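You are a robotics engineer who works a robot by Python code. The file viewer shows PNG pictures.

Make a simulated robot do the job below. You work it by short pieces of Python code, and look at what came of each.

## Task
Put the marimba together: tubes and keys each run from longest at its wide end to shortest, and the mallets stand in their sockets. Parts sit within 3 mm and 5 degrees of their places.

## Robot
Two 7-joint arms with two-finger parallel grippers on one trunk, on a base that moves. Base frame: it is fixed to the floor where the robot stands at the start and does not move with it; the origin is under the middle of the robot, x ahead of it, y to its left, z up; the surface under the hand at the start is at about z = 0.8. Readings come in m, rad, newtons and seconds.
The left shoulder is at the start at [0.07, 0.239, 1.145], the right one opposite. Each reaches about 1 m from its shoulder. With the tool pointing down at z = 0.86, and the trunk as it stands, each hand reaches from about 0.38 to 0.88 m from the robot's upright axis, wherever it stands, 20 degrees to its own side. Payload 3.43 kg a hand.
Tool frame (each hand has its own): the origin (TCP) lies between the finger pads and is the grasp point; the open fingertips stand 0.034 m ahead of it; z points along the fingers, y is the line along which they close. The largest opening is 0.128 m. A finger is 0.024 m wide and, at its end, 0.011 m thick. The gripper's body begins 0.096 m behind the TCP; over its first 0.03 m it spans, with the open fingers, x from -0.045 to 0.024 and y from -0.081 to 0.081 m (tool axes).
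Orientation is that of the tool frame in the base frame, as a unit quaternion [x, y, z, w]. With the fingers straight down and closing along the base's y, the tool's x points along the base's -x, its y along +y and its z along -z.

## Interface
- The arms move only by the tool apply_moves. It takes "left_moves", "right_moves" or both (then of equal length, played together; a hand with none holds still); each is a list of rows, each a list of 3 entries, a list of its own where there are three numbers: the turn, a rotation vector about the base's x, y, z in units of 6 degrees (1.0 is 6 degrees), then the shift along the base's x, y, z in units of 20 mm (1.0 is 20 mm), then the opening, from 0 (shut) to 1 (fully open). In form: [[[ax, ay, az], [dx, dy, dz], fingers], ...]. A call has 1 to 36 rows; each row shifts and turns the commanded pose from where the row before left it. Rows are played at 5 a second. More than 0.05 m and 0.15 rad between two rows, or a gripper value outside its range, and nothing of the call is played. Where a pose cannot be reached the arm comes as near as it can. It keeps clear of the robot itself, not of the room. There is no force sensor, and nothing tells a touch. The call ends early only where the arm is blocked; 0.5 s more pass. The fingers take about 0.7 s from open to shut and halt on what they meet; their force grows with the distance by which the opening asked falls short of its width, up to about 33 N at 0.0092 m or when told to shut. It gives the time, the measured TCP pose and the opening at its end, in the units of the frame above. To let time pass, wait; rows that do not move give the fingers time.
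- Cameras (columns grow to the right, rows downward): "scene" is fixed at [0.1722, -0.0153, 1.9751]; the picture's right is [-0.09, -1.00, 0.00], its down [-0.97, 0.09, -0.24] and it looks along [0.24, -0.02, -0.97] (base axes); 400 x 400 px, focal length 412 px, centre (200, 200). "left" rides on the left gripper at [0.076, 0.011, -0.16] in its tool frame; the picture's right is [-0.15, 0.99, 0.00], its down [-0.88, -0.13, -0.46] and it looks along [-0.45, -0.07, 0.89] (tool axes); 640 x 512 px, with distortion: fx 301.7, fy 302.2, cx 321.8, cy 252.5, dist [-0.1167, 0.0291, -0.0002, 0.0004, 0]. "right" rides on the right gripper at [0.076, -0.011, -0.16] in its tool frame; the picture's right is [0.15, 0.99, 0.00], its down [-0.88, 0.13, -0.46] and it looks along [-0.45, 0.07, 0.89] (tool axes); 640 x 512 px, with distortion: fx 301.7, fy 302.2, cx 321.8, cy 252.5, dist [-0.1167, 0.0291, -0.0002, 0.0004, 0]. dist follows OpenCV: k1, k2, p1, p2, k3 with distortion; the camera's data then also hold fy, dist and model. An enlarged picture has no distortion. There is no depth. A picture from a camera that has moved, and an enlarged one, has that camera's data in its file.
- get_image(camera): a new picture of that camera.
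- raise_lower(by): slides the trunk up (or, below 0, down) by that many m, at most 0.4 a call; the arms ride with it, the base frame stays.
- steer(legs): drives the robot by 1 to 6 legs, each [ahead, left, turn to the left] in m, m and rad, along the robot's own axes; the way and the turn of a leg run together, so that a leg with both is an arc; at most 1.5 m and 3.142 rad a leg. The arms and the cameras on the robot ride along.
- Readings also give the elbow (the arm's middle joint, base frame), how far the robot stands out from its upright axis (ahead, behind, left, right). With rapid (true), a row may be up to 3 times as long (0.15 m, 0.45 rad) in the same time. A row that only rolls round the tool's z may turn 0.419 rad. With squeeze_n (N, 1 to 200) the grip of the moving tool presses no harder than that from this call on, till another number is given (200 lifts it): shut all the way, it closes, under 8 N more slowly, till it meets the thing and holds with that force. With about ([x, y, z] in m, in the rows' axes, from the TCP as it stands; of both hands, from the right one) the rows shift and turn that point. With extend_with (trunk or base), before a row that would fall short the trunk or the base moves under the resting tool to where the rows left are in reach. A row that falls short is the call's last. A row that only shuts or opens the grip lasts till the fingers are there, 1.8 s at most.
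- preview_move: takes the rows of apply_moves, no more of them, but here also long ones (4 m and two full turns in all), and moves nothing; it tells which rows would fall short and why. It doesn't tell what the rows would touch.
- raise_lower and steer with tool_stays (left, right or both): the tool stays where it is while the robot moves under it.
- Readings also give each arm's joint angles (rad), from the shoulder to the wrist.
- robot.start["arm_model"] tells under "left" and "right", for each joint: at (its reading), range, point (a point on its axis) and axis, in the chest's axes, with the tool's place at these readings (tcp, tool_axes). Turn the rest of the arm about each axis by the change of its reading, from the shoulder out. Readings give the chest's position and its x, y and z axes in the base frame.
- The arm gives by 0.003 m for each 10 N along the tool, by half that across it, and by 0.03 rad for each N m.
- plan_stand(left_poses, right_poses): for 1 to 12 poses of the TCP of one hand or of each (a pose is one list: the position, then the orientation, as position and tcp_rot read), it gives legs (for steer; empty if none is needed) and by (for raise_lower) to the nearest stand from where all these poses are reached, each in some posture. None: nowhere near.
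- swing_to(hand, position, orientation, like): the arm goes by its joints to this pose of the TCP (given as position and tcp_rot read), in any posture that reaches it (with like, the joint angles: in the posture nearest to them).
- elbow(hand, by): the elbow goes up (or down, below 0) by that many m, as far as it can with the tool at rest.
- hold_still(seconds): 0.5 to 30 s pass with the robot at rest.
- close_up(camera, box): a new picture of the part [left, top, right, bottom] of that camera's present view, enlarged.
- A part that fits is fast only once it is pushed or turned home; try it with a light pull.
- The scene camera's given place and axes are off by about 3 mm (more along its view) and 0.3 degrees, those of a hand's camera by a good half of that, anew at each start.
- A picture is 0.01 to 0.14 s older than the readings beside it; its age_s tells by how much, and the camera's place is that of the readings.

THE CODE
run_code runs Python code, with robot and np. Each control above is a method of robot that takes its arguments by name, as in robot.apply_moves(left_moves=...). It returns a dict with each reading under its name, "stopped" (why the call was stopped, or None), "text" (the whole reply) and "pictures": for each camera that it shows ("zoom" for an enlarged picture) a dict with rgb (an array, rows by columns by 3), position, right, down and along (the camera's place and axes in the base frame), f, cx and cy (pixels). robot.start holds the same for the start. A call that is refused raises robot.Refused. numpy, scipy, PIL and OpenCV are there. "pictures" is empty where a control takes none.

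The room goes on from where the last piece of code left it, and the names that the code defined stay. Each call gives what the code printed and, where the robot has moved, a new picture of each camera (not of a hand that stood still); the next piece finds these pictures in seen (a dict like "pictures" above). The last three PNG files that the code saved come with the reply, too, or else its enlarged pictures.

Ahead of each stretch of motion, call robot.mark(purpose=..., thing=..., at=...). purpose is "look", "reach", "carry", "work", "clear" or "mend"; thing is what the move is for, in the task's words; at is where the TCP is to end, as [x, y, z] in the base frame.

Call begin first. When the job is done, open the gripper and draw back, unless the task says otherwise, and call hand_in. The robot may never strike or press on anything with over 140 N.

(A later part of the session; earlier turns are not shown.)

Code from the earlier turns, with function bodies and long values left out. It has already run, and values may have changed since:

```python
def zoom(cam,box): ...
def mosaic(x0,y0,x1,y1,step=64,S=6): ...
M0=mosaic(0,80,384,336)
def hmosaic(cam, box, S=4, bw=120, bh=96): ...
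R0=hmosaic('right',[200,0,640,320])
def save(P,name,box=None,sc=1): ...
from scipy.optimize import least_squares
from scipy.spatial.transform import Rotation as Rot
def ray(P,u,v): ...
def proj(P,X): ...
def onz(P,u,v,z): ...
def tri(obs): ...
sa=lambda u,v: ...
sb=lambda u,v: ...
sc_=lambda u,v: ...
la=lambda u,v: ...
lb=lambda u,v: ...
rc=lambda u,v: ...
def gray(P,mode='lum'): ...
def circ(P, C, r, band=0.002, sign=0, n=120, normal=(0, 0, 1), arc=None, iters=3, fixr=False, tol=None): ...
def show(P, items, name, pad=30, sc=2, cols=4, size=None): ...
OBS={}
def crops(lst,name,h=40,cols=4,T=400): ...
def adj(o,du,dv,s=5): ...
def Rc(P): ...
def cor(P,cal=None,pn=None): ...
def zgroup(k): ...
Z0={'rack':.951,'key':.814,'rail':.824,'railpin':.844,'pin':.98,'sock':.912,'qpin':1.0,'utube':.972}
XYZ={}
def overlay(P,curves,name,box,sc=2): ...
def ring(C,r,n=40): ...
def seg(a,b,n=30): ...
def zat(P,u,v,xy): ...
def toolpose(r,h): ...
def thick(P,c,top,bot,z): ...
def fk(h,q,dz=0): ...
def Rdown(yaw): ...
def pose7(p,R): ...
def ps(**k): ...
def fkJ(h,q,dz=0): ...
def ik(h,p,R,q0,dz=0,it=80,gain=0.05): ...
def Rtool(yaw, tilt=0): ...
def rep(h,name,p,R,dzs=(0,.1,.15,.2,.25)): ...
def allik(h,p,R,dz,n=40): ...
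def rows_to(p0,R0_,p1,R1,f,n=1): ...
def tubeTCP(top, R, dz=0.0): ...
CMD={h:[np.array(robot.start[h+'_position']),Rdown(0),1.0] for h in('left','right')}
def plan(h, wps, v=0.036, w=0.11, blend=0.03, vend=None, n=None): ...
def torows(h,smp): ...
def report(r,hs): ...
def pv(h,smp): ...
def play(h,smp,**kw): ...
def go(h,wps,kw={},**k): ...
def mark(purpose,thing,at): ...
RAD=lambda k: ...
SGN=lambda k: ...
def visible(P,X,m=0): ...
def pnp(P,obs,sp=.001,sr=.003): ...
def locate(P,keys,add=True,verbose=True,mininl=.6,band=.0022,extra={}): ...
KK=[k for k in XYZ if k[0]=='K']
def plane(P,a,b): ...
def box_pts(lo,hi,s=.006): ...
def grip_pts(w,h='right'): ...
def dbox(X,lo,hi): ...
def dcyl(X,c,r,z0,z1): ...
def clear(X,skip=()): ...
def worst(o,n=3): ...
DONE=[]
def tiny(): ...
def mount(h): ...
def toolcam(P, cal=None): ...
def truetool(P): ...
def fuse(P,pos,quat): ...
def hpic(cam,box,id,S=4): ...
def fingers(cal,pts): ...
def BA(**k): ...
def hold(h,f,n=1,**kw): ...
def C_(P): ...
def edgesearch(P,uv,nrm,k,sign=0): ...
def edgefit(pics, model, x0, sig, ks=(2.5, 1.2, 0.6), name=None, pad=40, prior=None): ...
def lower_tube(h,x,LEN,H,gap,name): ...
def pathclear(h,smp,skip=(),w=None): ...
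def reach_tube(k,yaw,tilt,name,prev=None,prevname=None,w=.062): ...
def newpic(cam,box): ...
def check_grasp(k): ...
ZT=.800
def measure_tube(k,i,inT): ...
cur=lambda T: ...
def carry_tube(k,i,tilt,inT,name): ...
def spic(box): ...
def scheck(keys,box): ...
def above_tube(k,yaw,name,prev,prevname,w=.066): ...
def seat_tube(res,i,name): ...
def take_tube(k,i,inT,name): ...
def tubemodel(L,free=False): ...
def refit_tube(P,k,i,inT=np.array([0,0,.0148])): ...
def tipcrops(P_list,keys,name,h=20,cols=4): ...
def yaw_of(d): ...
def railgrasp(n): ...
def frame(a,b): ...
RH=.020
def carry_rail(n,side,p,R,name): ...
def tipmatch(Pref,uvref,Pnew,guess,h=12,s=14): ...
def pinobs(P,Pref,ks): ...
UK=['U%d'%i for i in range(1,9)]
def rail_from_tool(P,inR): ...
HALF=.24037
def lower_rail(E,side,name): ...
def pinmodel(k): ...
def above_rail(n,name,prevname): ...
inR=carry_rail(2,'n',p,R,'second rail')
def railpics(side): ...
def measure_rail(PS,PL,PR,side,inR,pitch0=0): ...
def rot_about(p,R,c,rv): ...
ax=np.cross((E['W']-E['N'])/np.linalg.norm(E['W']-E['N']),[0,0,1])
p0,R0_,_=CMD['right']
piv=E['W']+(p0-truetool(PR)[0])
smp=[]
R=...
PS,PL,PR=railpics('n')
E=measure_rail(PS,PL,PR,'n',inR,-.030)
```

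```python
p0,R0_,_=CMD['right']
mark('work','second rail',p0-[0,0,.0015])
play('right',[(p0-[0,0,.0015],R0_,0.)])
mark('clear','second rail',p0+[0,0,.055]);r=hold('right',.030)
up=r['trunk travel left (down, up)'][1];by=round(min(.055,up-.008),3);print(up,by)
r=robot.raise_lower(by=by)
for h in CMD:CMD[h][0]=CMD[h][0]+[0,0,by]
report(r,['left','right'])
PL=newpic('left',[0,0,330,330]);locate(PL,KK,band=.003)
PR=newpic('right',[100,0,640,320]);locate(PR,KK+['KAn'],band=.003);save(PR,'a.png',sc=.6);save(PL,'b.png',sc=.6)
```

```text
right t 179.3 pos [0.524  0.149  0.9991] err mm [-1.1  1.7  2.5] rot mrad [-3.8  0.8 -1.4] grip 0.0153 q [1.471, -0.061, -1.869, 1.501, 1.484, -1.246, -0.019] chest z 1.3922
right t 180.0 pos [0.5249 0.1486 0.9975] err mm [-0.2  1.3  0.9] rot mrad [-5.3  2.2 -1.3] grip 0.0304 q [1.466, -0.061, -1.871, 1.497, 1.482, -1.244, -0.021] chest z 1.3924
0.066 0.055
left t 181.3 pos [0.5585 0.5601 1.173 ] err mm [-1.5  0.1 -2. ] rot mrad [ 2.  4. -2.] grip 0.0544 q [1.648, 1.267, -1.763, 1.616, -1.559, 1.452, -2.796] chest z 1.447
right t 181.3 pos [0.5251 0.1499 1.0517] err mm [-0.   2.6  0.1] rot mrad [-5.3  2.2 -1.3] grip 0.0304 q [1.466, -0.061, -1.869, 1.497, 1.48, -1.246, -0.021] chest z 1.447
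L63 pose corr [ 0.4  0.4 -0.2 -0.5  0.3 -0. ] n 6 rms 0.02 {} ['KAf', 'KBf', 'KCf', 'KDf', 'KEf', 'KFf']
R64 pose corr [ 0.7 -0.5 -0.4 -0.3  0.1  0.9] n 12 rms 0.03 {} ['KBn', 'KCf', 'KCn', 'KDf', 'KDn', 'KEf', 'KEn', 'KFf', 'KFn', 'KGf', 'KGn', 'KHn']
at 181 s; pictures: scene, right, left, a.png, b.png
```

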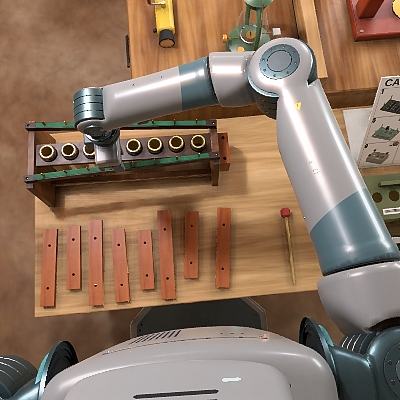

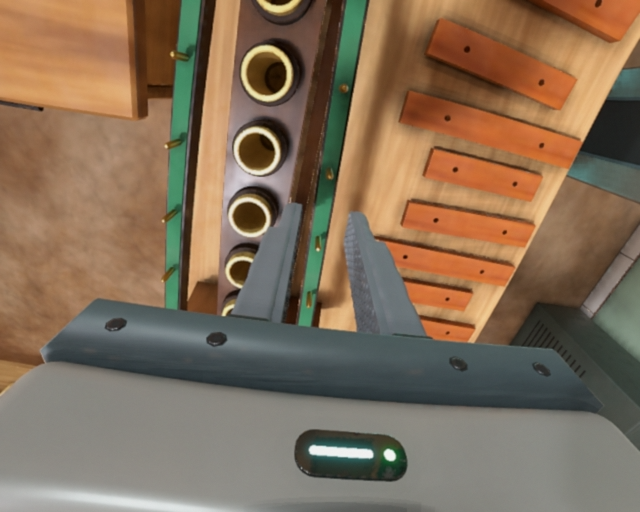

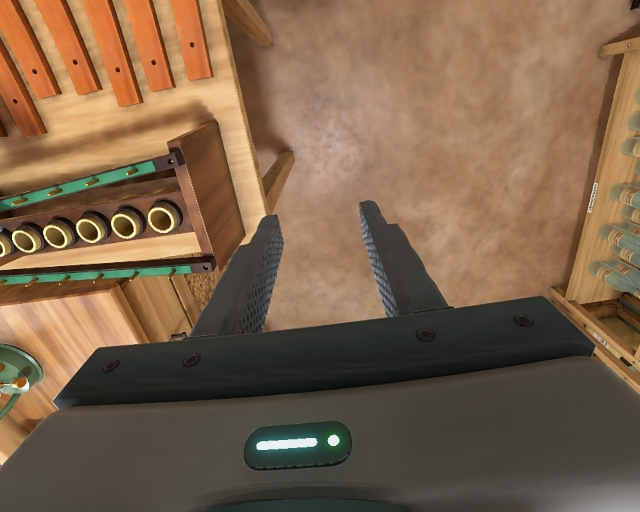

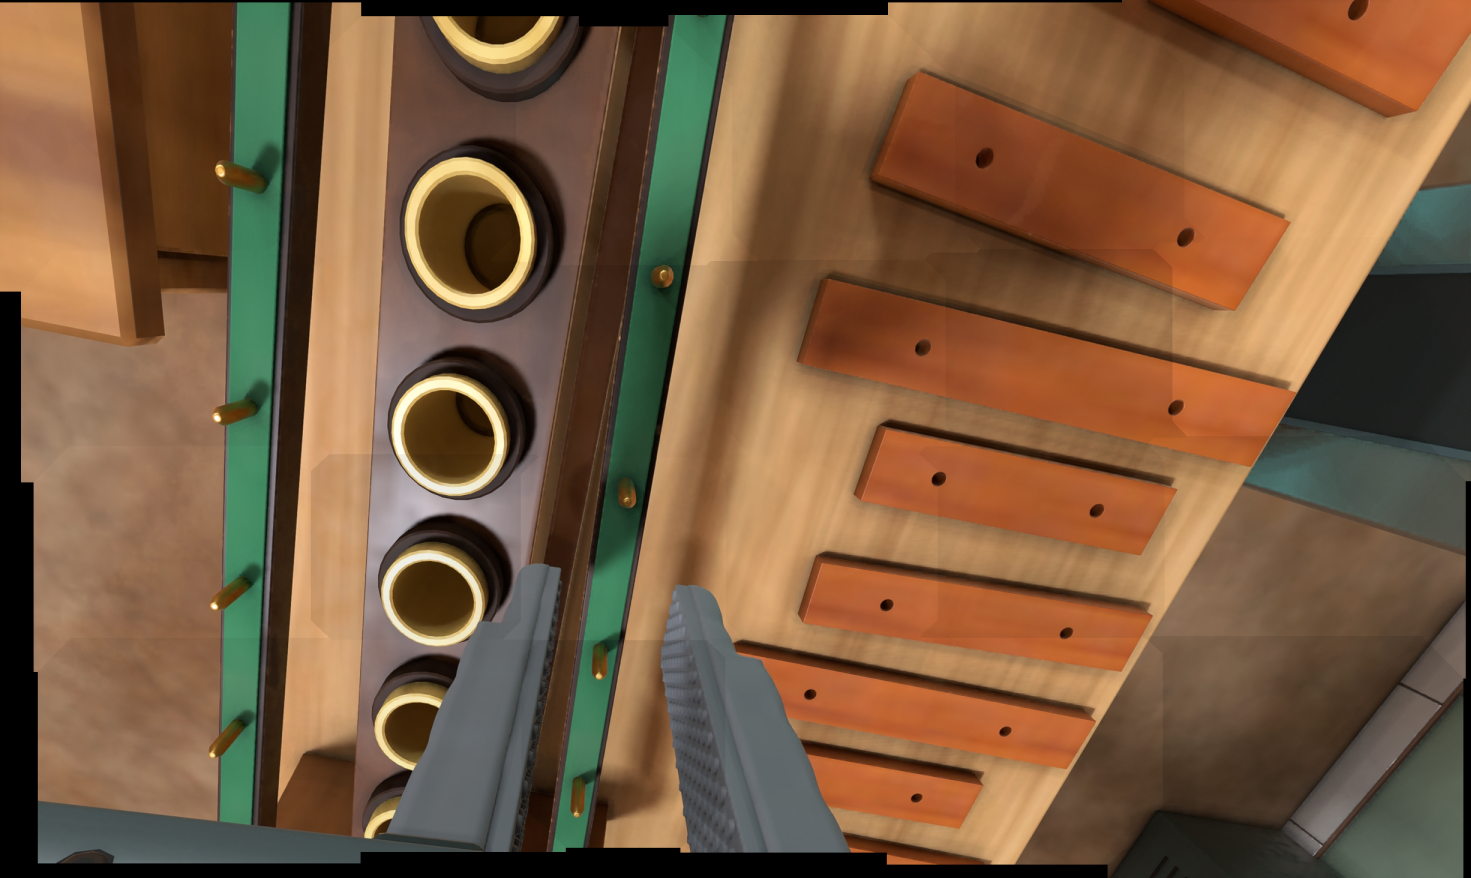

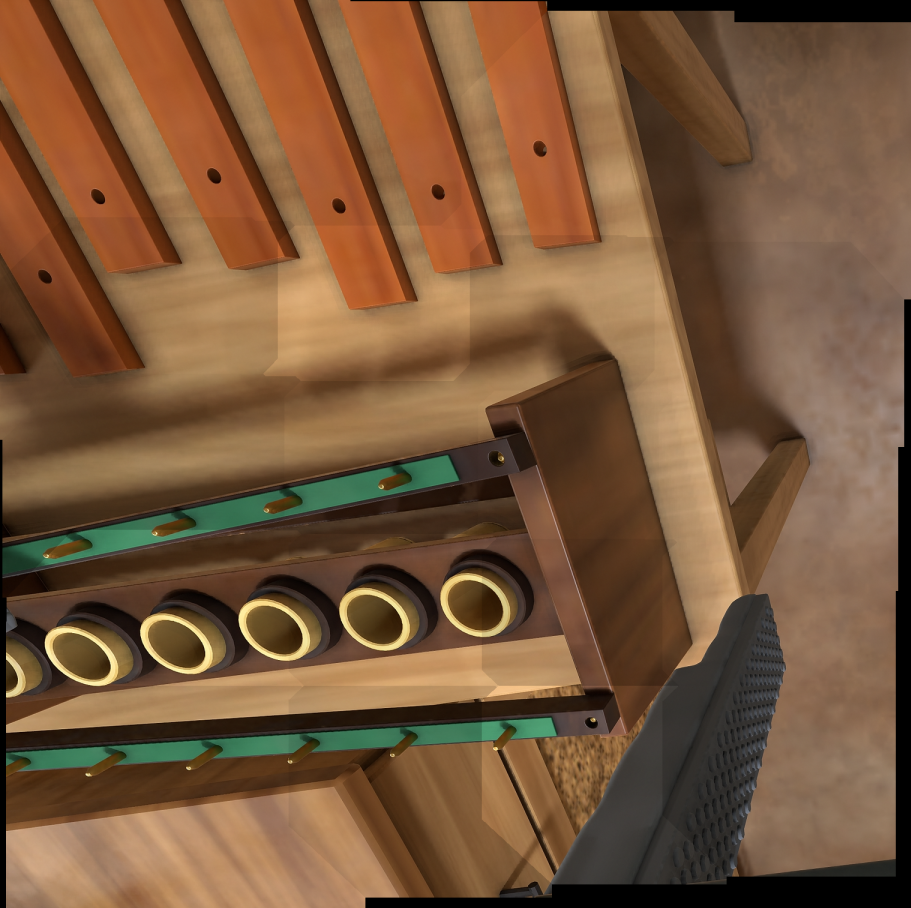

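```python
DZ=.305
PICS={o[0]['id']:o[0] for k in OBS for o in OBS[k]}
def rodsil(a,b,r,P,s0,s1,n=30):
    ax=(b-a)/np.linalg.norm(b-a);c=P['position']-a;c=c-ax*(c@ax);D=np.linalg.norm(c);e1=c/D;e2=np.cross(ax,e1);ph=np.arccos(r/D)
    s=np.linspace(s0,s1,n)[:,None]
    return [(a+ax*s+r*(np.cos(ph)*e1+sg*np.sin(ph)*e2),0) for sg in(1,-1)]
def malmodel(x,P):
    a=x[:3];b=np.array([x[0]+.2,x[3],x[4]]);return rodsil(a,b,x[5],P,.01,.18)
MAL={}
for n,a,b,ids in((1,[.196,-.282,.804],[-.283,.814],['R23','R1','M0','R44']),(2,[.194,-.3945,.804],[-.425,.814],['R32','R1','M0','R23','R11'])):
    x,sd,inl,nn=edgefit([C_(PICS[i]) for i in ids],malmodel,[*a,*b,.004],[1e-6,.003,.003,.003,.003,.0005],ks=(3,1.5,.6));print(n,x,inl)
    a=x[:3];ax=np.array([.2,x[3]-x[1],x[4]-x[2]]);ax/=np.linalg.norm(ax);MAL[n]=[a,ax,x[5]]
cur=[]
for n in MAL:
    a,ax,r_=MAL[n];e2=np.cross([0,0,1],ax)
    for s in np.arange(-.01,.231,.01):cur.append(seg(a+ax*s-e2*.003,a+ax*s+e2*.003,3))
Q=C_(M0);overlay(Q,cur,'a.png',[1650,720,2100,1260],3)
save(PICS['R34'] if 'R34' in PICS else PICS['R33'],'b.png',[400,440,900,640],3)
print('box top',tri([(cor(M0),2170,613),(cor(R0),233,611)]),tri([(cor(M0),2209,812),(cor(R0),240,311)]))
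```

```text
1 [ 0.196  -0.2808  0.8036 -0.283   0.8133  0.004 ] 0.905
2 [ 0.194  -0.3924  0.8059 -0.4252  0.8129  0.004 ] 0.890295358649789
box top (array([ 0.4573, -0.5   ,  0.8554]), array([0.3004, 0.3004])) (array([ 0.3614, -0.5   ,  0.8557]), array([0.275, 0.275]))
at 181 s; pictures: a.png, b.png
```

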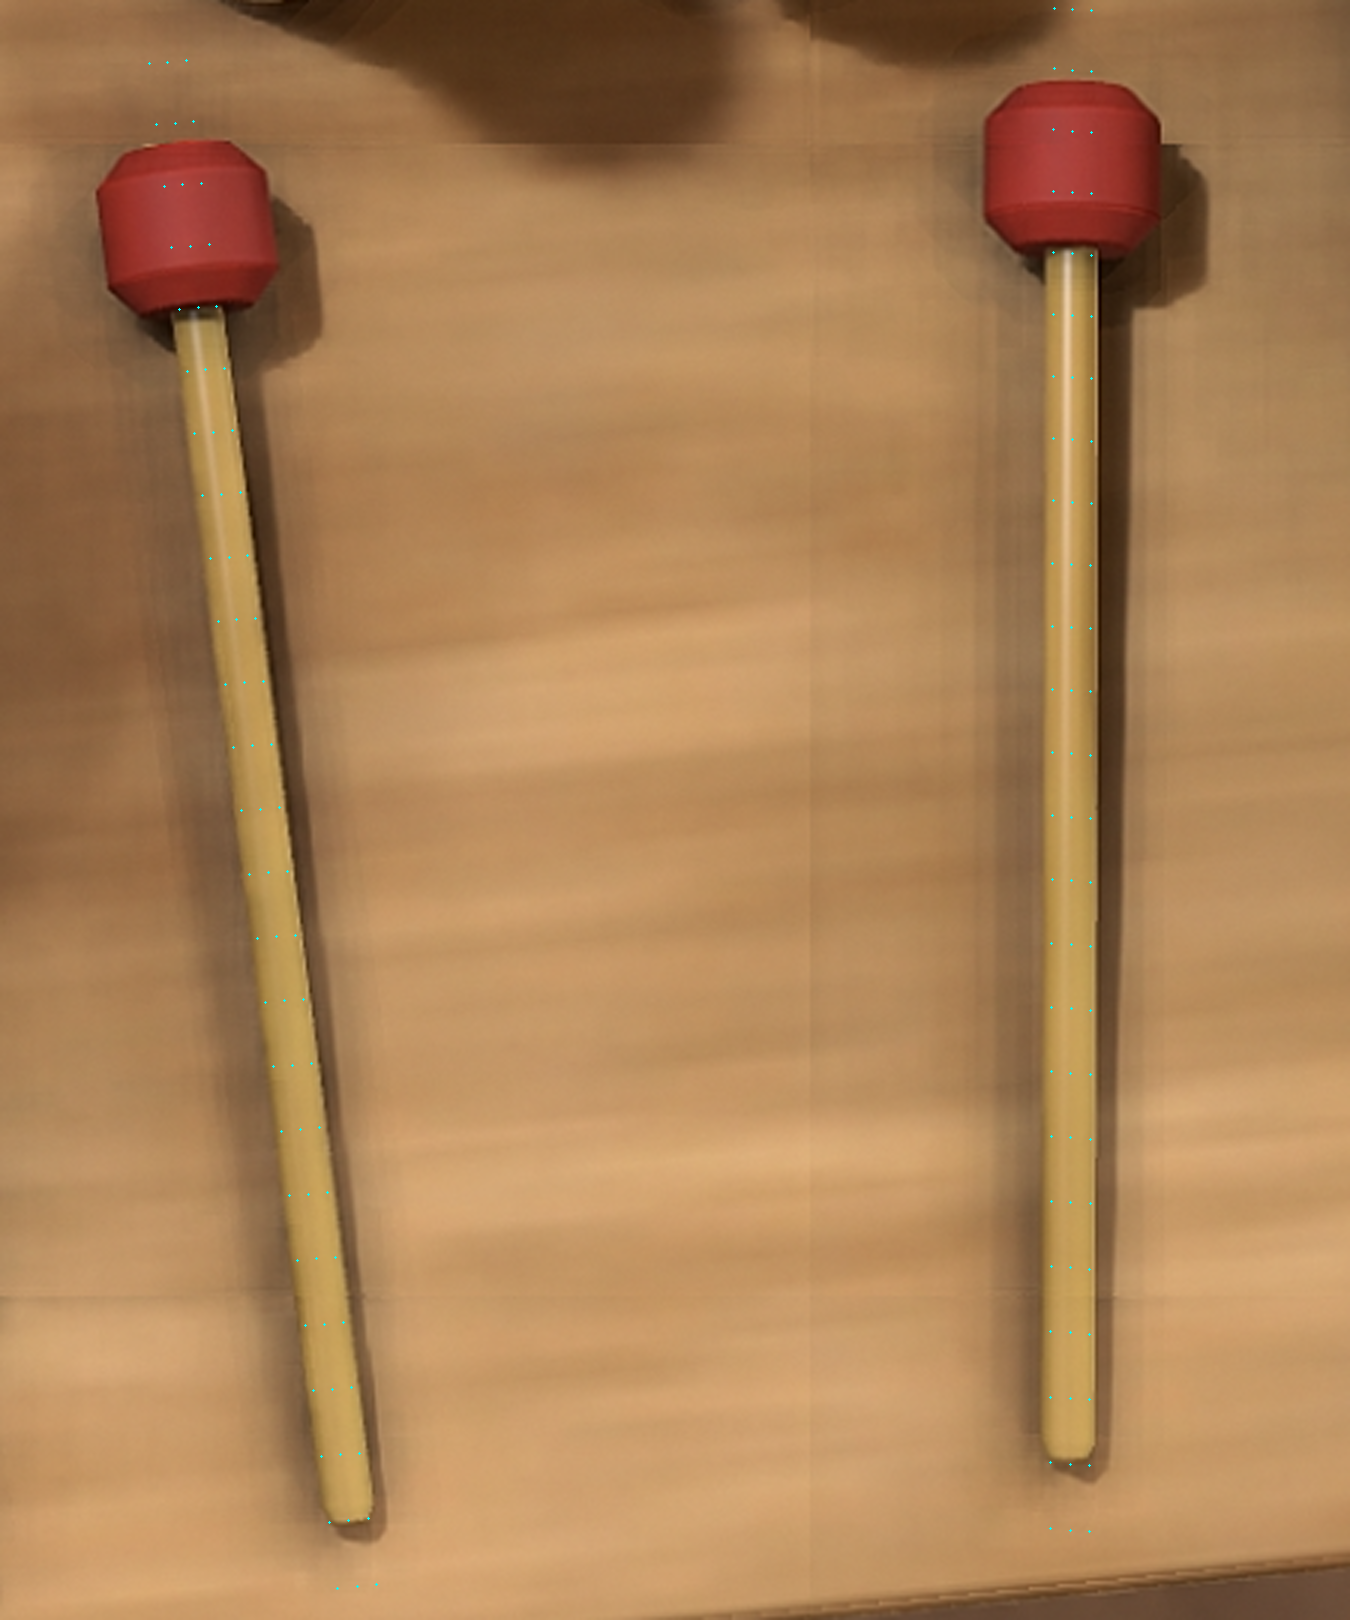

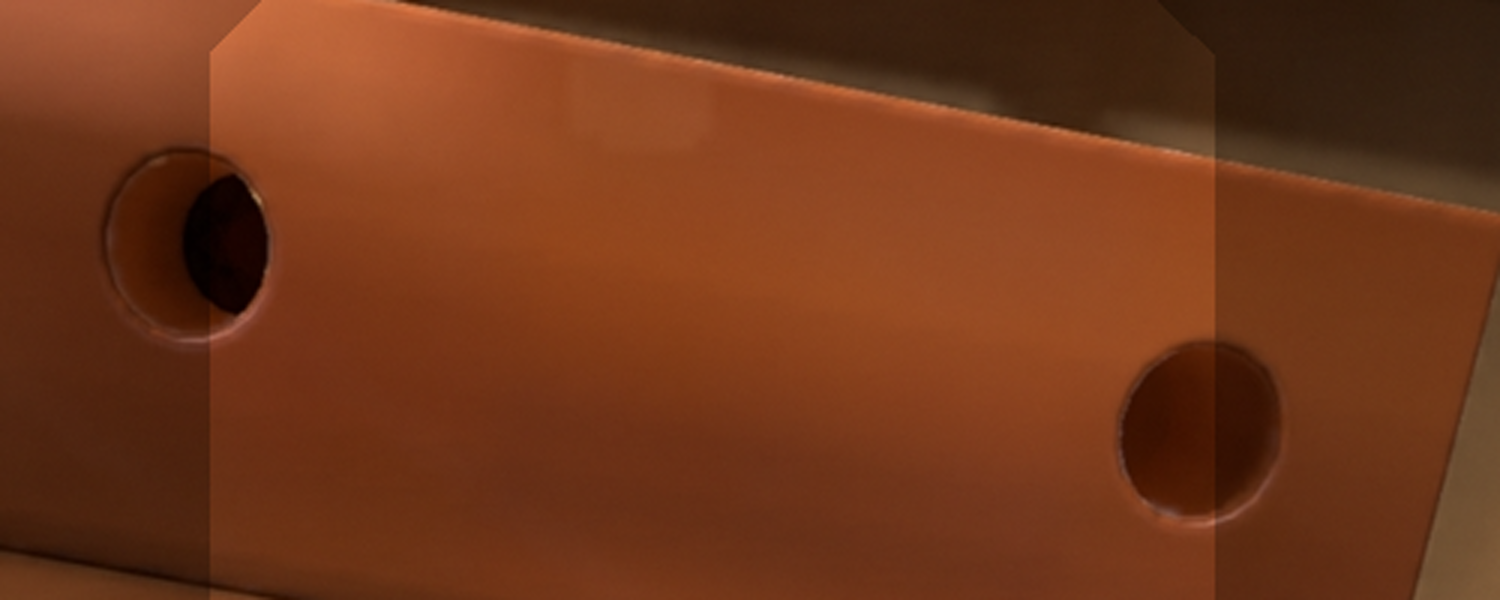

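```python
Q=cor(PICS['R34'] if 'R34' in PICS else PICS['R33']);o,d=ray(Q,400+183/3,440+243/3);c=XYZ['Sf']
ts=np.linspace(.2,.4,4000);X=o+d*ts[:,None];ins=(np.linalg.norm(X[:,:2]-c[:2],axis=1)<.0047)&(X[:,2]<c[2]);print('socket depth',(c[2]-X[ins][:,2].min())*1000)
for n in MAL:
    a,ax,r_=MAL[n];b=a+ax*.2
    a=a+(ax*.0008 if n==2 else 0);a[2]=.804;b[2]=.8135;MAL[n]=[a,(b-a)/np.linalg.norm(b-a),r_]
def malgrasp(n,t=38,s=.146):
    a,ax,_=MAL[n];R=Rtool(yaw_of(ax),t);c=a+ax*s;c[2]=ZT+.0025
    return c-R@np.array([-.012*np.sign(R[2,0]),0,.034]),R
def malclear(X):
    o={}
    for n in MAL:
        if 'M%d'%n in DONE:continue
        a,ax,_=MAL[n];s=(X-a)@ax;rad=np.linalg.norm(X-a-s[:,None]*ax,axis=1)
        d=np.stack([rad-.014,np.maximum(.19-s,s-.218)],1);o['head%d'%n]=(np.linalg.norm(np.maximum(d,0),axis=1)+np.minimum(d.max(1),0)).min()
    return o
_clear=clear
def clear(X,skip=()):
    o=_clear(X,skip);o['box']=dbox(X,[.345,-.72,.8],[.475,-.483,.857]).min();o.update(malclear(X))
    o['block']=dbox(X,[.528,-.135,.85],[.622,-.1,.910]).min()
    for s in'nf':
        c,Rr_=frame(XYZ['PN'+s],XYZ['PW'+s]);o['rail'+s]=dbox((X-c)@Rr_,[-.25,-.008,-.017],[.25,.008,.005]).min()
        o['railpins'+s]=min(dcyl(X,c+Rr_[:,0]*(j-3.5)*.0561,.0025,.98,1.004).min() for j in range(8))
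    return o
for n in(1,2):
    p,R=malgrasp(n);q,e,m,pts=ik('right',p,R,[1.2,.7,-2,1.9,1,-1.1,1.5],DZ);print(n,p,q,m,e,pts[3],worst(clear(grip_pts(.03)@R.T+p),4))
for k in('Sn','Sf'):
    for az in(30,60,90):
        R=Rtool(az,-52);p=XYZ[k]+[0,0,.13]-R[:,2]*.02
        q,e,m,pts=ik('right',p,R,[1.2,.7,-2,1.9,1.5,-.5,0],DZ);print(k,az,q,round(m,2),e<1e-3,pts[3])
KEYS='FCHADGBE';KNAME=dict(zip(KEYS,['longest key','second key','third key','fourth key','fifth key','sixth key','seventh key','shortest key']))
for k in KEYS:print(k,np.linalg.norm(XYZ['K%sf'%k]-XYZ['K%sn'%k])*1000,(XYZ['K%sf'%k]+XYZ['K%sn'%k])/2,yaw_of(XYZ['K%sf'%k]-XYZ['K%sn'%k]))
```

```text
socket depth 61.670571053046515
1 [ 0.3533 -0.2825  0.8367] [ 0.9529  0.7028 -1.8554  1.5026  1.6324 -1.3161  0.7941] 0.6910782588797955 3.554447978966673e-16 [ 0.3487 -0.4924  1.2431] [('table', 0), ('head1', 21), ('block', 79), ('head2', 86)]
2 [ 0.35   -0.418   0.8367] [ 0.9261  0.9089 -1.8258  1.3781  1.7216 -1.2911  0.5652] 0.7159838217957926 1.9229626863835638e-16 [ 0.2964 -0.5579  1.2718] [('table', 0), ('box', 20), ('head2', 21), ('card', 90)]
Sn 30 [ 0.7615  0.8633 -1.437   2.2626  0.0737 -0.9939  1.1217] 0.25 True [ 0.2833 -0.544   1.2351]
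Sn 60 [ 1.0429  0.9752 -1.6624  2.0647  0.7431 -0.378   0.3662] 0.45 True [ 0.3001 -0.5758  1.3144]
Sn 90 [ 1.0406  0.8943 -1.5159  1.7516  2.0377 -0.6941 -1.1823] 0.76 True [ 0.325  -0.553   1.3047]
Sf 30 [ 0.8531  0.8266 -1.437   2.1114  0.1859 -0.8912  1.0753] 0.4 True [ 0.3104 -0.5327  1.2483]
Sf 60 [ 1.1496  0.9024 -1.7232  1.8922  1.0473 -0.306   0.124 ] 0.62 True [ 0.3341 -0.5556  1.3283]
Sf 90 [ 1.031   0.7959 -1.4178  1.5407  2.0876 -0.8287 -1.2645] 0.77 True [ 0.3503 -0.5229  1.2901]
F 137.9675290985478 [0.314  0.0671 0.8139] -0.9886162208344911
C 131.34816373128461 [0.3101 0.2658 0.8139] -1.2566287365466524
H 124.7241443523284 [ 0.3186 -0.0947  0.8139] -7.53379694639414
A 118.07251121980144 [0.3081 0.3964 0.8139] -2.744981184606735
D 111.46742243901261 [0.295  0.1974 0.8139] 1.4254698407797357
G 104.82912799897376 [ 0.3337 -0.0058  0.8139] -5.9422767820608735
B 98.2491778348739 [0.329  0.3269 0.8139] -1.018061465757076
E 91.58325899979377 [0.304  0.1248 0.8139] -0.09487954703892856
at 181 s; pictures: none, as the robot has not moved
```

```python
def play2(sl,sr):
    r=robot.apply_moves(left_moves=torows('left',sl),right_moves=torows('right',sr))
    for h,s in(('left',sl),('right',sr)):CMD[h]=[s[-1][0].copy(),s[-1][1].copy(),s[-1][2]]
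    report(r,['left','right']);return r
def keygrasp(k):
    a,b=XYZ['K%sn'%k],XYZ['K%sf'%k];c=(a+b)/2
    return np.array([c[0],c[1],ZT+.003+.034]),Rdown(yaw_of(b-a))
pG,RG=keygrasp('F');pA=pG+[0,0,.036]
pM,RM=malgrasp(2);pW=pM+[0,0,.085]
p0,R0_,_=CMD['right']
wr=[(p0+[-.01,-.02,.04],R0_,None),([.42,-.25,1.07],Rtool(15,18),.03),(pW+[0,0,.05],RM,.03),(pW,RM,.03)]
wl=[([.36,.13,1.07],RG,.046),(pA+[0,0,.07],RG,.046),(pA,RG,.046)]
n=max(len(plan('right',wr,blend=.04,v=.036,w=.12,vend=4)),len(plan('left',wl,blend=.05,v=.034,vend=4)))
sr=plan('right',wr,blend=.04,v=.036,w=.12,vend=4,n=n);sl=plan('left',wl,blend=.05,v=.034,vend=4,n=n)
t=robot.preview_move(left_moves=torows('left',sl),right_moves=torows('right',sr))['text'];cl,cr=pathclear('left',sl),pathclear('right',sr)
print(n,t,cl,cr,min(np.linalg.norm(a[0]-b[0]) for a,b in zip(sl,sr)))
assert 'fall short' not in t and cl[0][1]>8 and cr[0][1]>8
mark('reach','longest key',pG);r=play2(sl,sr)
PL=newpic('left',[0,0,640,320]);save(PL,'a.png',sc=.5);locate(PL,KK+['KAn'],band=.003)
p,R=truetool(PL);print('true-cmd',(p-CMD['left'][0])*1000,Rot.from_matrix(R@CMD['left'][1].T).as_rotvec()*1000)
PS=spic([0,100,256,190]);save(PS,'b.png')
```

```text
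24 every row is in reach [('table', 37), ('railpinsn', 95), ('railn', 109), ('pins', 115)] [('railpinsn', 26), ('railn', 41), ('box', 52), ('u5', 57)] 0.4005677215178731
left t 187.5 pos [0.3148 0.0659 0.8727] err mm [ 0.8 -1.2 -0.3] rot mrad [ 4.  -0.   3.3] grip 0.0458 q [0.993, 0.387, -2.033, 2.082, -2.4, 1.332, -1.222] chest z 1.4489
right t 187.5 pos [ 0.3488 -0.4158  0.9213] err mm [-1.2  2.2 -0.4] rot mrad [ 3.3  5.4 -1.6] grip 0.0304 q [1.253, 1.0, -2.114, 1.632, 1.833, -1.26, 0.661] chest z 1.4489
L65 pose corr [-0.2  0.1 -1.4  0.4  0.5  0.9] n 10 rms 0.06 {} ['KBf', 'KCf', 'KCn', 'KDf', 'KDn', 'KEn', 'KFf', 'KGn', 'KHf', 'KHn']
true-cmd [-0.5856 -1.1661  1.1345] [5.0067 0.5288 2.2195]
at 187 s; pictures: scene, right, left, a.png, b.png
```

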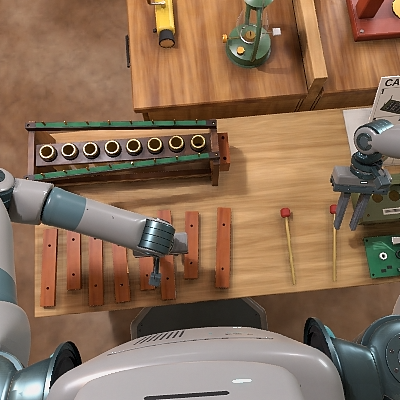

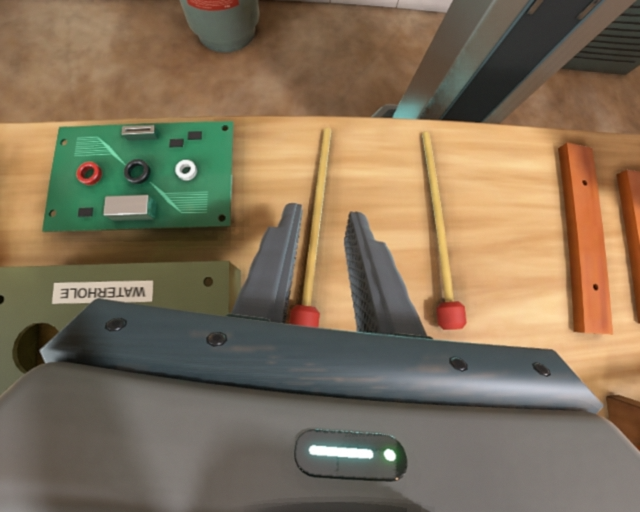

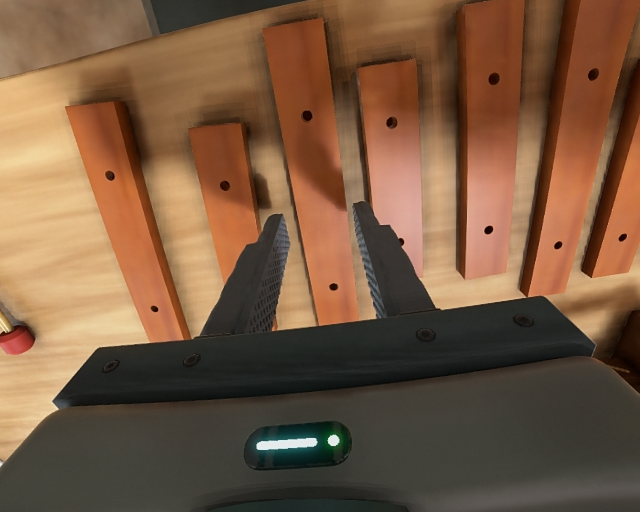

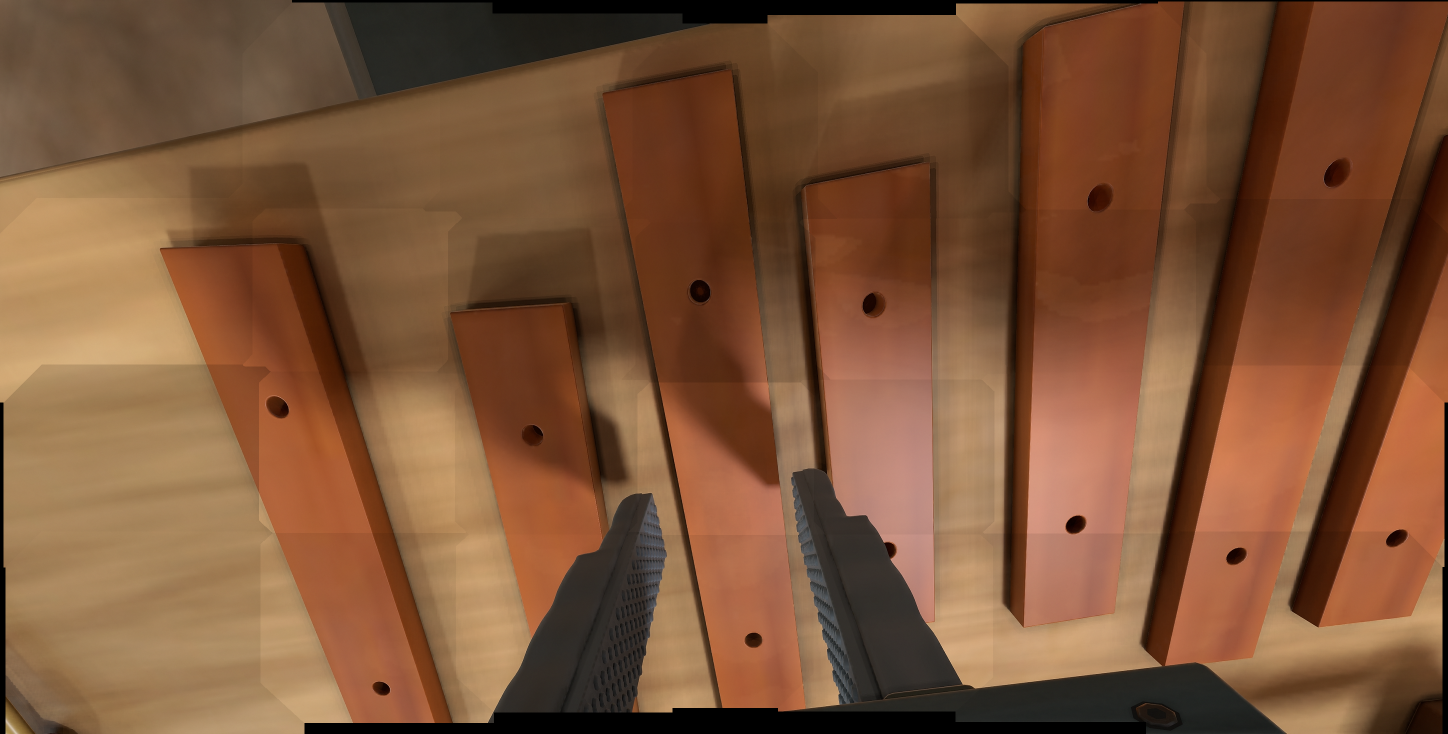

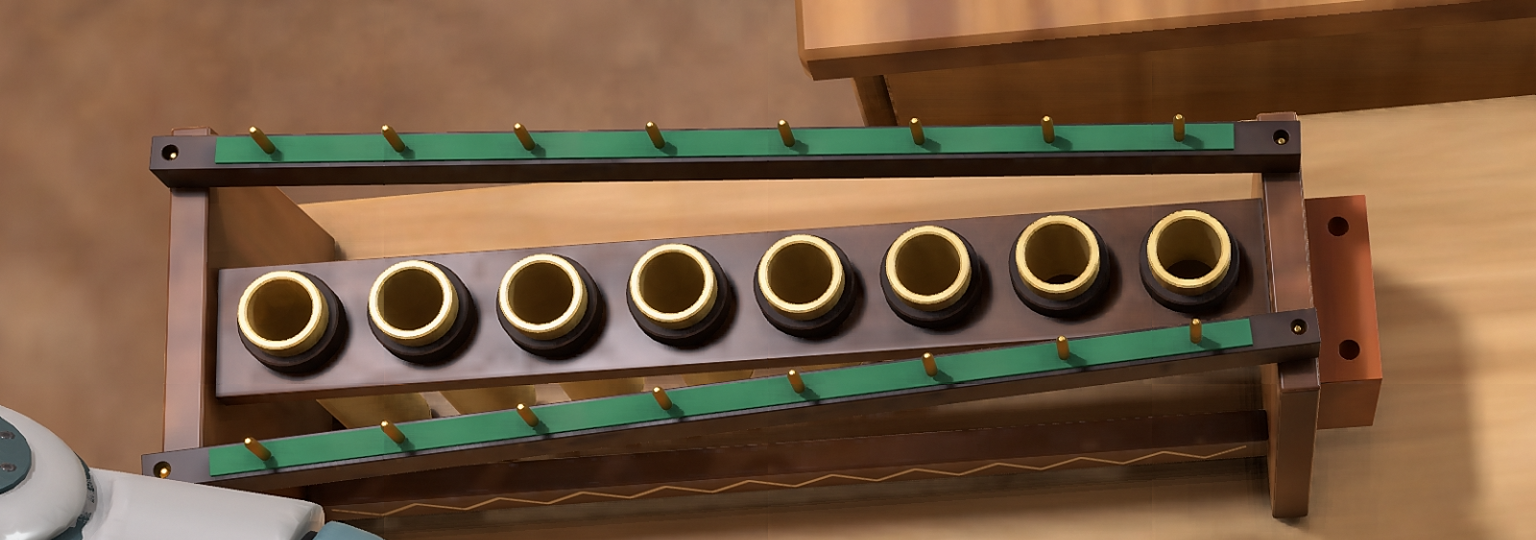

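```python
PICS={o[0]['id']:o[0] for k in OBS for o in OBS[k]};PS0=PS
Q=C_(PS);ZR=XYZ['PWn'][2]-.017+.0202
for s in'nf':
    e={}
    for w in'WN':
        X=XYZ['P'+w+s].copy();X[2]=ZR
        C,r_,inl=circ(Q,X,.0035,.0012,sign=1,n=60);print(w,s,(C-X)*1000,r_*1000,inl);e[w]=C
    c,Rr_=frame(e['N'],e['W'])
    for i in range(8):XYZ['Q%d%s'%(i+1,s)]=c+Rr_[:,0]*(3.5-i)*.05609+[0,0,.0216]
print([round(np.linalg.norm(XYZ['Q%df'%i]-XYZ['Q%dn'%i])*1000,1) for i in range(1,9)])
lst=[(P,*proj(cor(P),XYZ[k])) for P,k in[(PS,'Q1n'),(PS,'Q1f'),(PS,'Q8n'),(PS,'Q8f'),(PS,'Q4n'),(PICS['L63'],'Q1n'),(PICS['L63'],'Q1f'),(PICS['L63'],'Q4n'),(PICS['R64'],'Q6n'),(PICS['R64'],'Q6f'),(PICS['R64'],'Q4n'),(PICS['R64'],'Q4f')]]
crops(lst,'a.png',h=16,cols=4,T=320)
Z0['utube']=.9712
for k in UK:XYZ.pop(k,None)
for k,i in zip(UK,range(1,9)):
    X=XYZ['H%d'%i]+[0,0,.0213]
    for P in(PS,PICS['L63'],PICS['R64']):
        Q=C_(P)
        if not visible(Q,X,60):continue
        C,r_,inl=circ(Q,X,.01415,.0014,sign=1,iters=4,fixr=True);C,r_,inl=circ(Q,C,.01415,.0005,sign=1,iters=2,tol=.00015)
        if inl>.75 and abs(r_-.01415)<.0002:OBS[k].append((P,*proj(Q,C)))
q0={k:XYZ[k].copy() for k in XYZ if k[0]=='Q'};ref={k:XYZ[k].copy() for k in('PWn','PNn','PWf','PNf')}
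sd=BA()
print({k:((XYZ[k]-ref[k])*1000).round(2) for k in ref})
for k,i in zip(UK,range(1,9)):print(k,((XYZ[k]-XYZ['H%d'%i])*1000).round(2),len(OBS[k]))
```

```text
W n [-0.4041 -0.5383  0.    ] 3.7562975717354994 0.95
N n [-0.3126 -0.311   0.    ] 3.5054451130127187 1.0
W f [0.1357 0.1915 0.    ] 3.60988342459792 0.95
N f [0.2705 0.1991 0.    ] 3.533322750563771 1.0
[np.float64(138.5), np.float64(131.9), np.float64(125.3), np.float64(118.7), np.float64(112.1), np.float64(105.4), np.float64(98.8), np.float64(92.2)]
rms mm 0.049 [('R20', 'H5', array([ 0.05, -0.38]))]
scene [ 3.26 -2.98  3.98 -1.35 -3.05  1.06] sd [0.59 0.6  0.58 0.51 0.49 0.36]
left [ 0.85 -0.63  0.84  0.78  0.07  3.07] sd [0.2  0.32 0.51 0.5  0.43 0.46]
right [-1.48 -0.56  3.21  0.87  1.59  0.63] sd [0.16 0.27 0.44 0.26 0.34 0.37]
{'key': (np.float64(0.8138), np.float64(0.49)), 'pin': (np.float64(0.9788), np.float64(0.48)), 'rack': (np.float64(0.9498), np.float64(0.48)), 'rail': (np.float64(0.8199), np.float64(0.49)), 'railpin': (np.float64(0.8416), np.float64(0.5)), 'sock': (np.float64(0.9098), np.float64(0.49)), 'utube': (np.float64(0.9711), np.float64(0.49))}
{'PWn': array([ 0.13,  0.06, -0.11]), 'PNn': array([ 0.04,  0.11, -0.11]), 'PWf': array([ 0.08,  0.01, -0.11]), 'PNf': array([ 0.03,  0.11, -0.11])}
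U1 [ 0.   -0.4  21.32] 4
U2 [ 0.62 -0.55 21.32] 4
U3 [-0.56 -0.52 21.32] 4
U4 [ 0.24 -1.1  21.32] 6
U5 [ 0.28 -0.45 21.32] 5
U6 [ 0.38  0.47 21.32] 4
U7 [ 1.28  0.22 21.32] 2
U8 [-0.62 -0.66 21.32] 2
at 187 s; pictures: a.png
```

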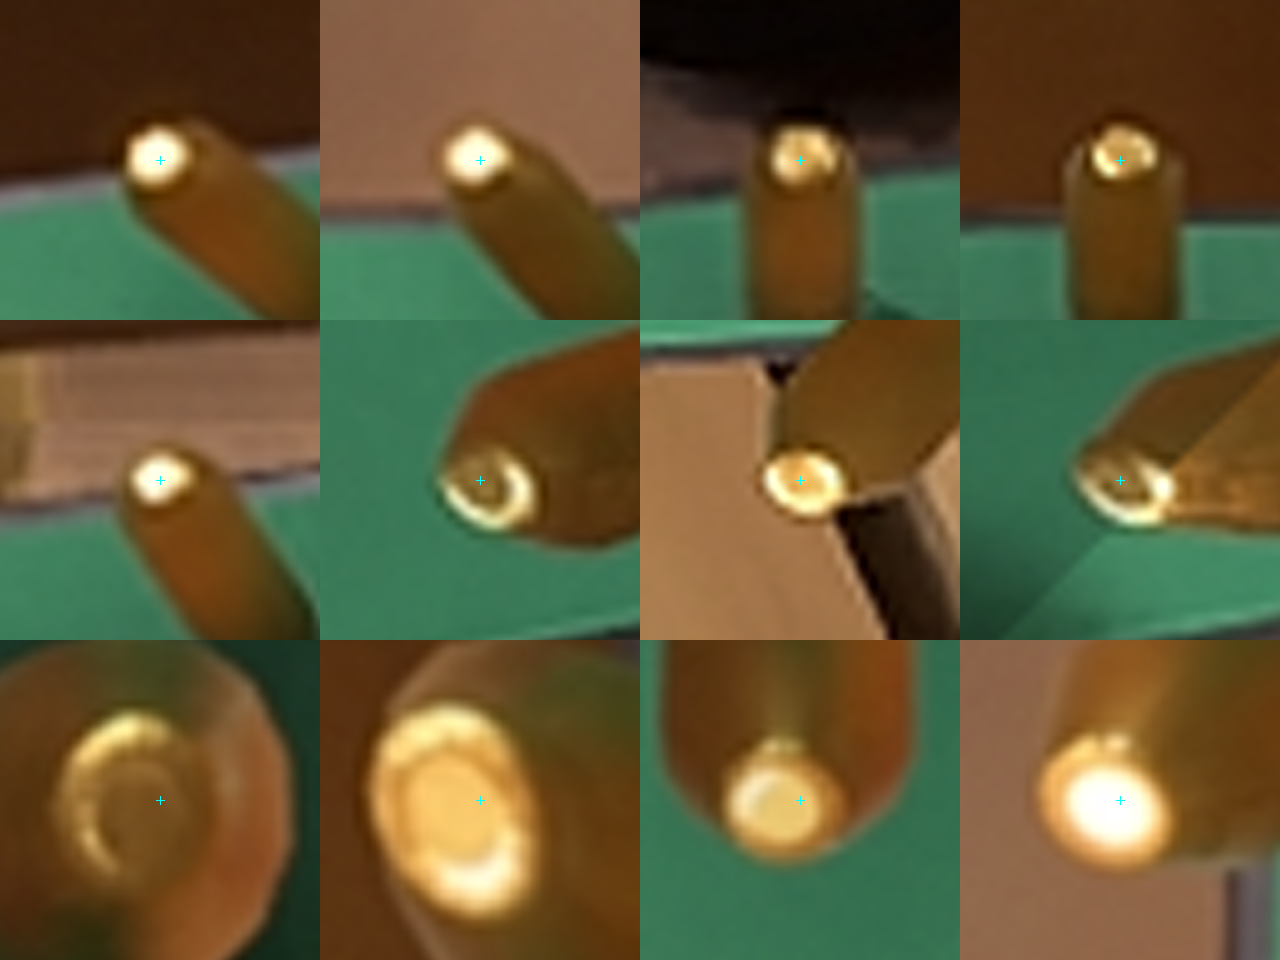

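```python
for k in q0:XYZ[k]=q0[k]+[.0001,.0001,-.0001]
for k,ids in(('Q2n',['L63']),('Q5f',['R64']),('Q6f',['R64']),('Q2f',['L63'])):
    x,sd,inl,n=edgefit([C_(PICS[i]) for i in ids],pinmodel(k),[XYZ[k][2]-.0196,.0025],[.002,.0005]);print(k,(x[0]-XYZ[k][2])*1000,x[1]*1000,inl)
KT=.0138
KHALF={k:np.linalg.norm(XYZ['K%sf'%k]-XYZ['K%sn'%k])/2 for k in KEYS}
def keys_left():return [k for k in KK+['KAn'] if k[1] not in KDONE]
KDONE=[]
def keyclear(X,skip):
    o={}
    for k in KEYS:
        if k==skip:continue
        if k in KDONE:
            i=KEYS.index(k)+1;c,Rk=frame(XYZ['Q%dn'%i],XYZ['Q%df'%i]);c=c-[0,0,.0058]
        else:c,Rk=frame(XYZ['K%sn'%k],XYZ['K%sf'%k])
        L=KHALF[k]/.552;o['key'+k]=dbox((X-c)@Rk,[-L,-.019,-KT],[L,.019,0]).min()
    return o
def fullclear(smp,pts,skip=None,drop=('table',)):
    o={}
    for p,R,f in smp:
        X=(pts(f) if callable(pts) else pts)@R.T+p
        for kk,v in {**clear(X),**keyclear(X,skip)}.items():o[kk]=min(o.get(kk,9),v)
    for d in drop:o.pop(d)
    return worst(o,4)
def inhand_key(P,k,guess):
    # key holes in the tool frame; guess: (near, far)
    gray(P);T=toolcam(P);uv=[];items=[]
    for g in guess:
        C,r_,inl=circ(T,g,.0038,.003,sign=1,n=72,fixr=True,iters=4);C,r_,inl=circ(T,C,.0038,.0008,sign=1,n=72,tol=.00015)
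        items.append((T,C,r_));uv.append((proj(T,C),r_,inl))
    z=guess[0][2]
    def at(dz):return [onz(T,*u[0],g[2]+dz) for u,g in zip(uv,guess)]
    d0=np.linalg.norm(np.subtract(*at(0)));d1=np.linalg.norm(np.subtract(*at(.001)));dz=(2*KHALF[k]-d0)/(d1-d0)*.001
    print('holes r,inl',[(round(u[1]*1000,2),round(u[2],2)) for u in uv],'dz mm',round(dz*1000,2),'in tool',(np.array(at(dz))*1000).round(1).tolist())
    assert min(u[2] for u in uv)>.5 and abs(dz)<.0025
    return at(dz),items
def take_key(k,P,shift=0.):
    i=KEYS.index(k)+1;name=KNAME[k]
    p,R=truetool(P);p0,R0_,_=CMD['left']
    pG,RG=keygrasp(k);pG=pG+RG@[-shift,0,0]-(p-p0)
    mark('reach',name,pG);r=go('left',[([pG[0],pG[1],p0[2]-.012],R0_,None),(pG,R0_,None)],v=.013,blend=.005)
    assert abs(r['left_position'][2]-pG[2])<.004
    r=hold('left',0.);assert .034<r['left_grip_width']<.040
    P=newpic('left',[130,0,530,330]);locate(P,[x for x in keys_left() if x[1]!=k],band=.003)
    p,R=truetool(P);g=[R.T@(XYZ['K%s%s'%(k,e)]-p) for e in'nf']
    g,items=inhand_key(P,k,g);save(P,'c.png',sc=.5)
    return g
def carry_key(k,g,y2=None):
    i=KEYS.index(k)+1;name=KNAME[k];L=KHALF[k]/.552
    ct,Rt=frame(XYZ['Q%dn'%i],XYZ['Q%df'%i])
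    gc=(g[0]+g[1])/2;d=g[1]-g[0];dy=np.degrees(np.arctan2(d[1],-d[0]))
    Rp=Rdown(yaw_of(Rt[:,0])-dy);pH=ct+[0,0,KT+.008]-Rp@gc-LOFF
    p0,R0_,_=CMD['left'];zc=pH[2]+.028
    x2=max(p0[0],.478-L);y2=p0[1]+.3*(pH[1]-p0[1]) if y2 is None else y2
    wps=[(p0+[0,0,.05],R0_,None),([x2,y2,zc],Rp,None),([pH[0],pH[1],zc],Rp,None),(pH,Rp,None)]
    smp=plan('left',wps,blend=.028,v=.034,vend=4)
    X=box_pts([-L,-.019,0],[L,.019,KT])+gc
    t=pv('left',smp);c=fullclear(smp[1:-3],X,k);c2=fullclear(smp[2:],grip_pts(.038),k);print(len(smp),t,c,c2)
    assert 'fall short' not in t and c[0][1]>8 and c2[0][1]>4
    mark('carry',name,pH);play('left',smp)
    return measure_key(k,g)
def measure_key(k,g):
    i=KEYS.index(k)+1
    P=newpic('left',[0,0,640,330]);locate(P,[u for u in UK if int(u[1])>i]+[x for x in keys_left() if x[1]!=k]+['Sn','Sf'],band=.0025)
    p,R=truetool(P);print('true-cmd',(p-CMD['left'][0])*1000,Rot.from_matrix(R@CMD['left'][1].T).as_rotvec()*1000)
    g,items=inhand_key(P,k,g);save(P,'a.png',sc=.5)
    E=[p+R@(x+[0,0,KT]) for x in g]
    for e,s in zip(E,'nf'):print(s,'hole mouth - pin tip',(e-XYZ['Q%d%s'%(i,s)])*1000)
    return E,g,P
LOFF=np.array([-.0005,-.0005,0])
g=take_key('F',PL,.006)
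E,g,P=carry_key('F',g)
```

```text
Q2n -19.727129312629433 2.445646300166719 1.0
Q5f -19.576186619074786 2.418420183001129 0.9285714285714286
Q6f -19.88018175317341 2.4102302213300644 0.9487179487179487
Q2f -19.73844575618322 2.4179130905620365 0.975609756097561
left t 189.0 pos [0.3205 0.0669 0.8349] err mm [ 0.1 -1.4 -1.7] rot mrad [ 6.  -0.1  1.3] grip 0.0458 q [0.953, 0.38, -2.051, 1.977, -2.428, 1.262, -1.265] chest z 1.4488
left t 189.7 pos [0.3209 0.0669 0.835 ] err mm [ 0.5 -1.4 -1.6] rot mrad [4.  2.  1.3] grip 0.0372 q [0.953, 0.38, -2.051, 1.977, -2.426, 1.26, -1.267] chest z 1.4488
L67 pose corr [ 1.2  0.7  0.  -0.1 -1.4 -1.2] n 5 rms 0.05 {} ['KDf', 'KDn', 'KEf', 'KEn', 'KGn']
holes r,inl [(np.float64(3.75), np.float64(0.79)), (np.float64(3.85), np.float64(1.0))] dz mm -0.21 in tool [[74.8, -0.1, 21.8], [-63.2, -0.1, 21.6]]
21 every row is in reach [('keyE', 26), ('keyG', 34), ('railpinsn', 35), ('railpinsf', 35)] [('railpinsn', 38), ('u1', 43), ('u2', 44), ('wide', 48)]
left t 194.3 pos [0.5926 0.3438 1.0465] err mm [ 0.5 -0.4 -0.6] rot mrad [4.  2.  1.1] grip 0.0372 q [1.452, 0.906, -1.859, 1.717, -1.71, 1.208, -2.307] chest z 1.4509
L68 pose corr [-0.  -0.3 -0.6  0.8 -0.4 -0.2] n 5 rms 0.02 {} ['U2', 'U3', 'U4', 'U5', 'U6']
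true-cmd [-0.5806 -0.1774 -0.4761] [3.2887 2.4843 1.1518]
holes r,inl [(np.float64(3.84), np.float64(0.94)), (np.float64(3.77), np.float64(1.0))] dz mm 0.35 in tool [[74.6, -0.2, 22.2], [-63.3, -0.1, 21.9]]
n hole mouth - pin tip [0.287  0.2582 7.2279]
f hole mouth - pin tip [-0.3026  0.5175  7.1424]
at 194 s; pictures: scene, left, c.png, a.png
```

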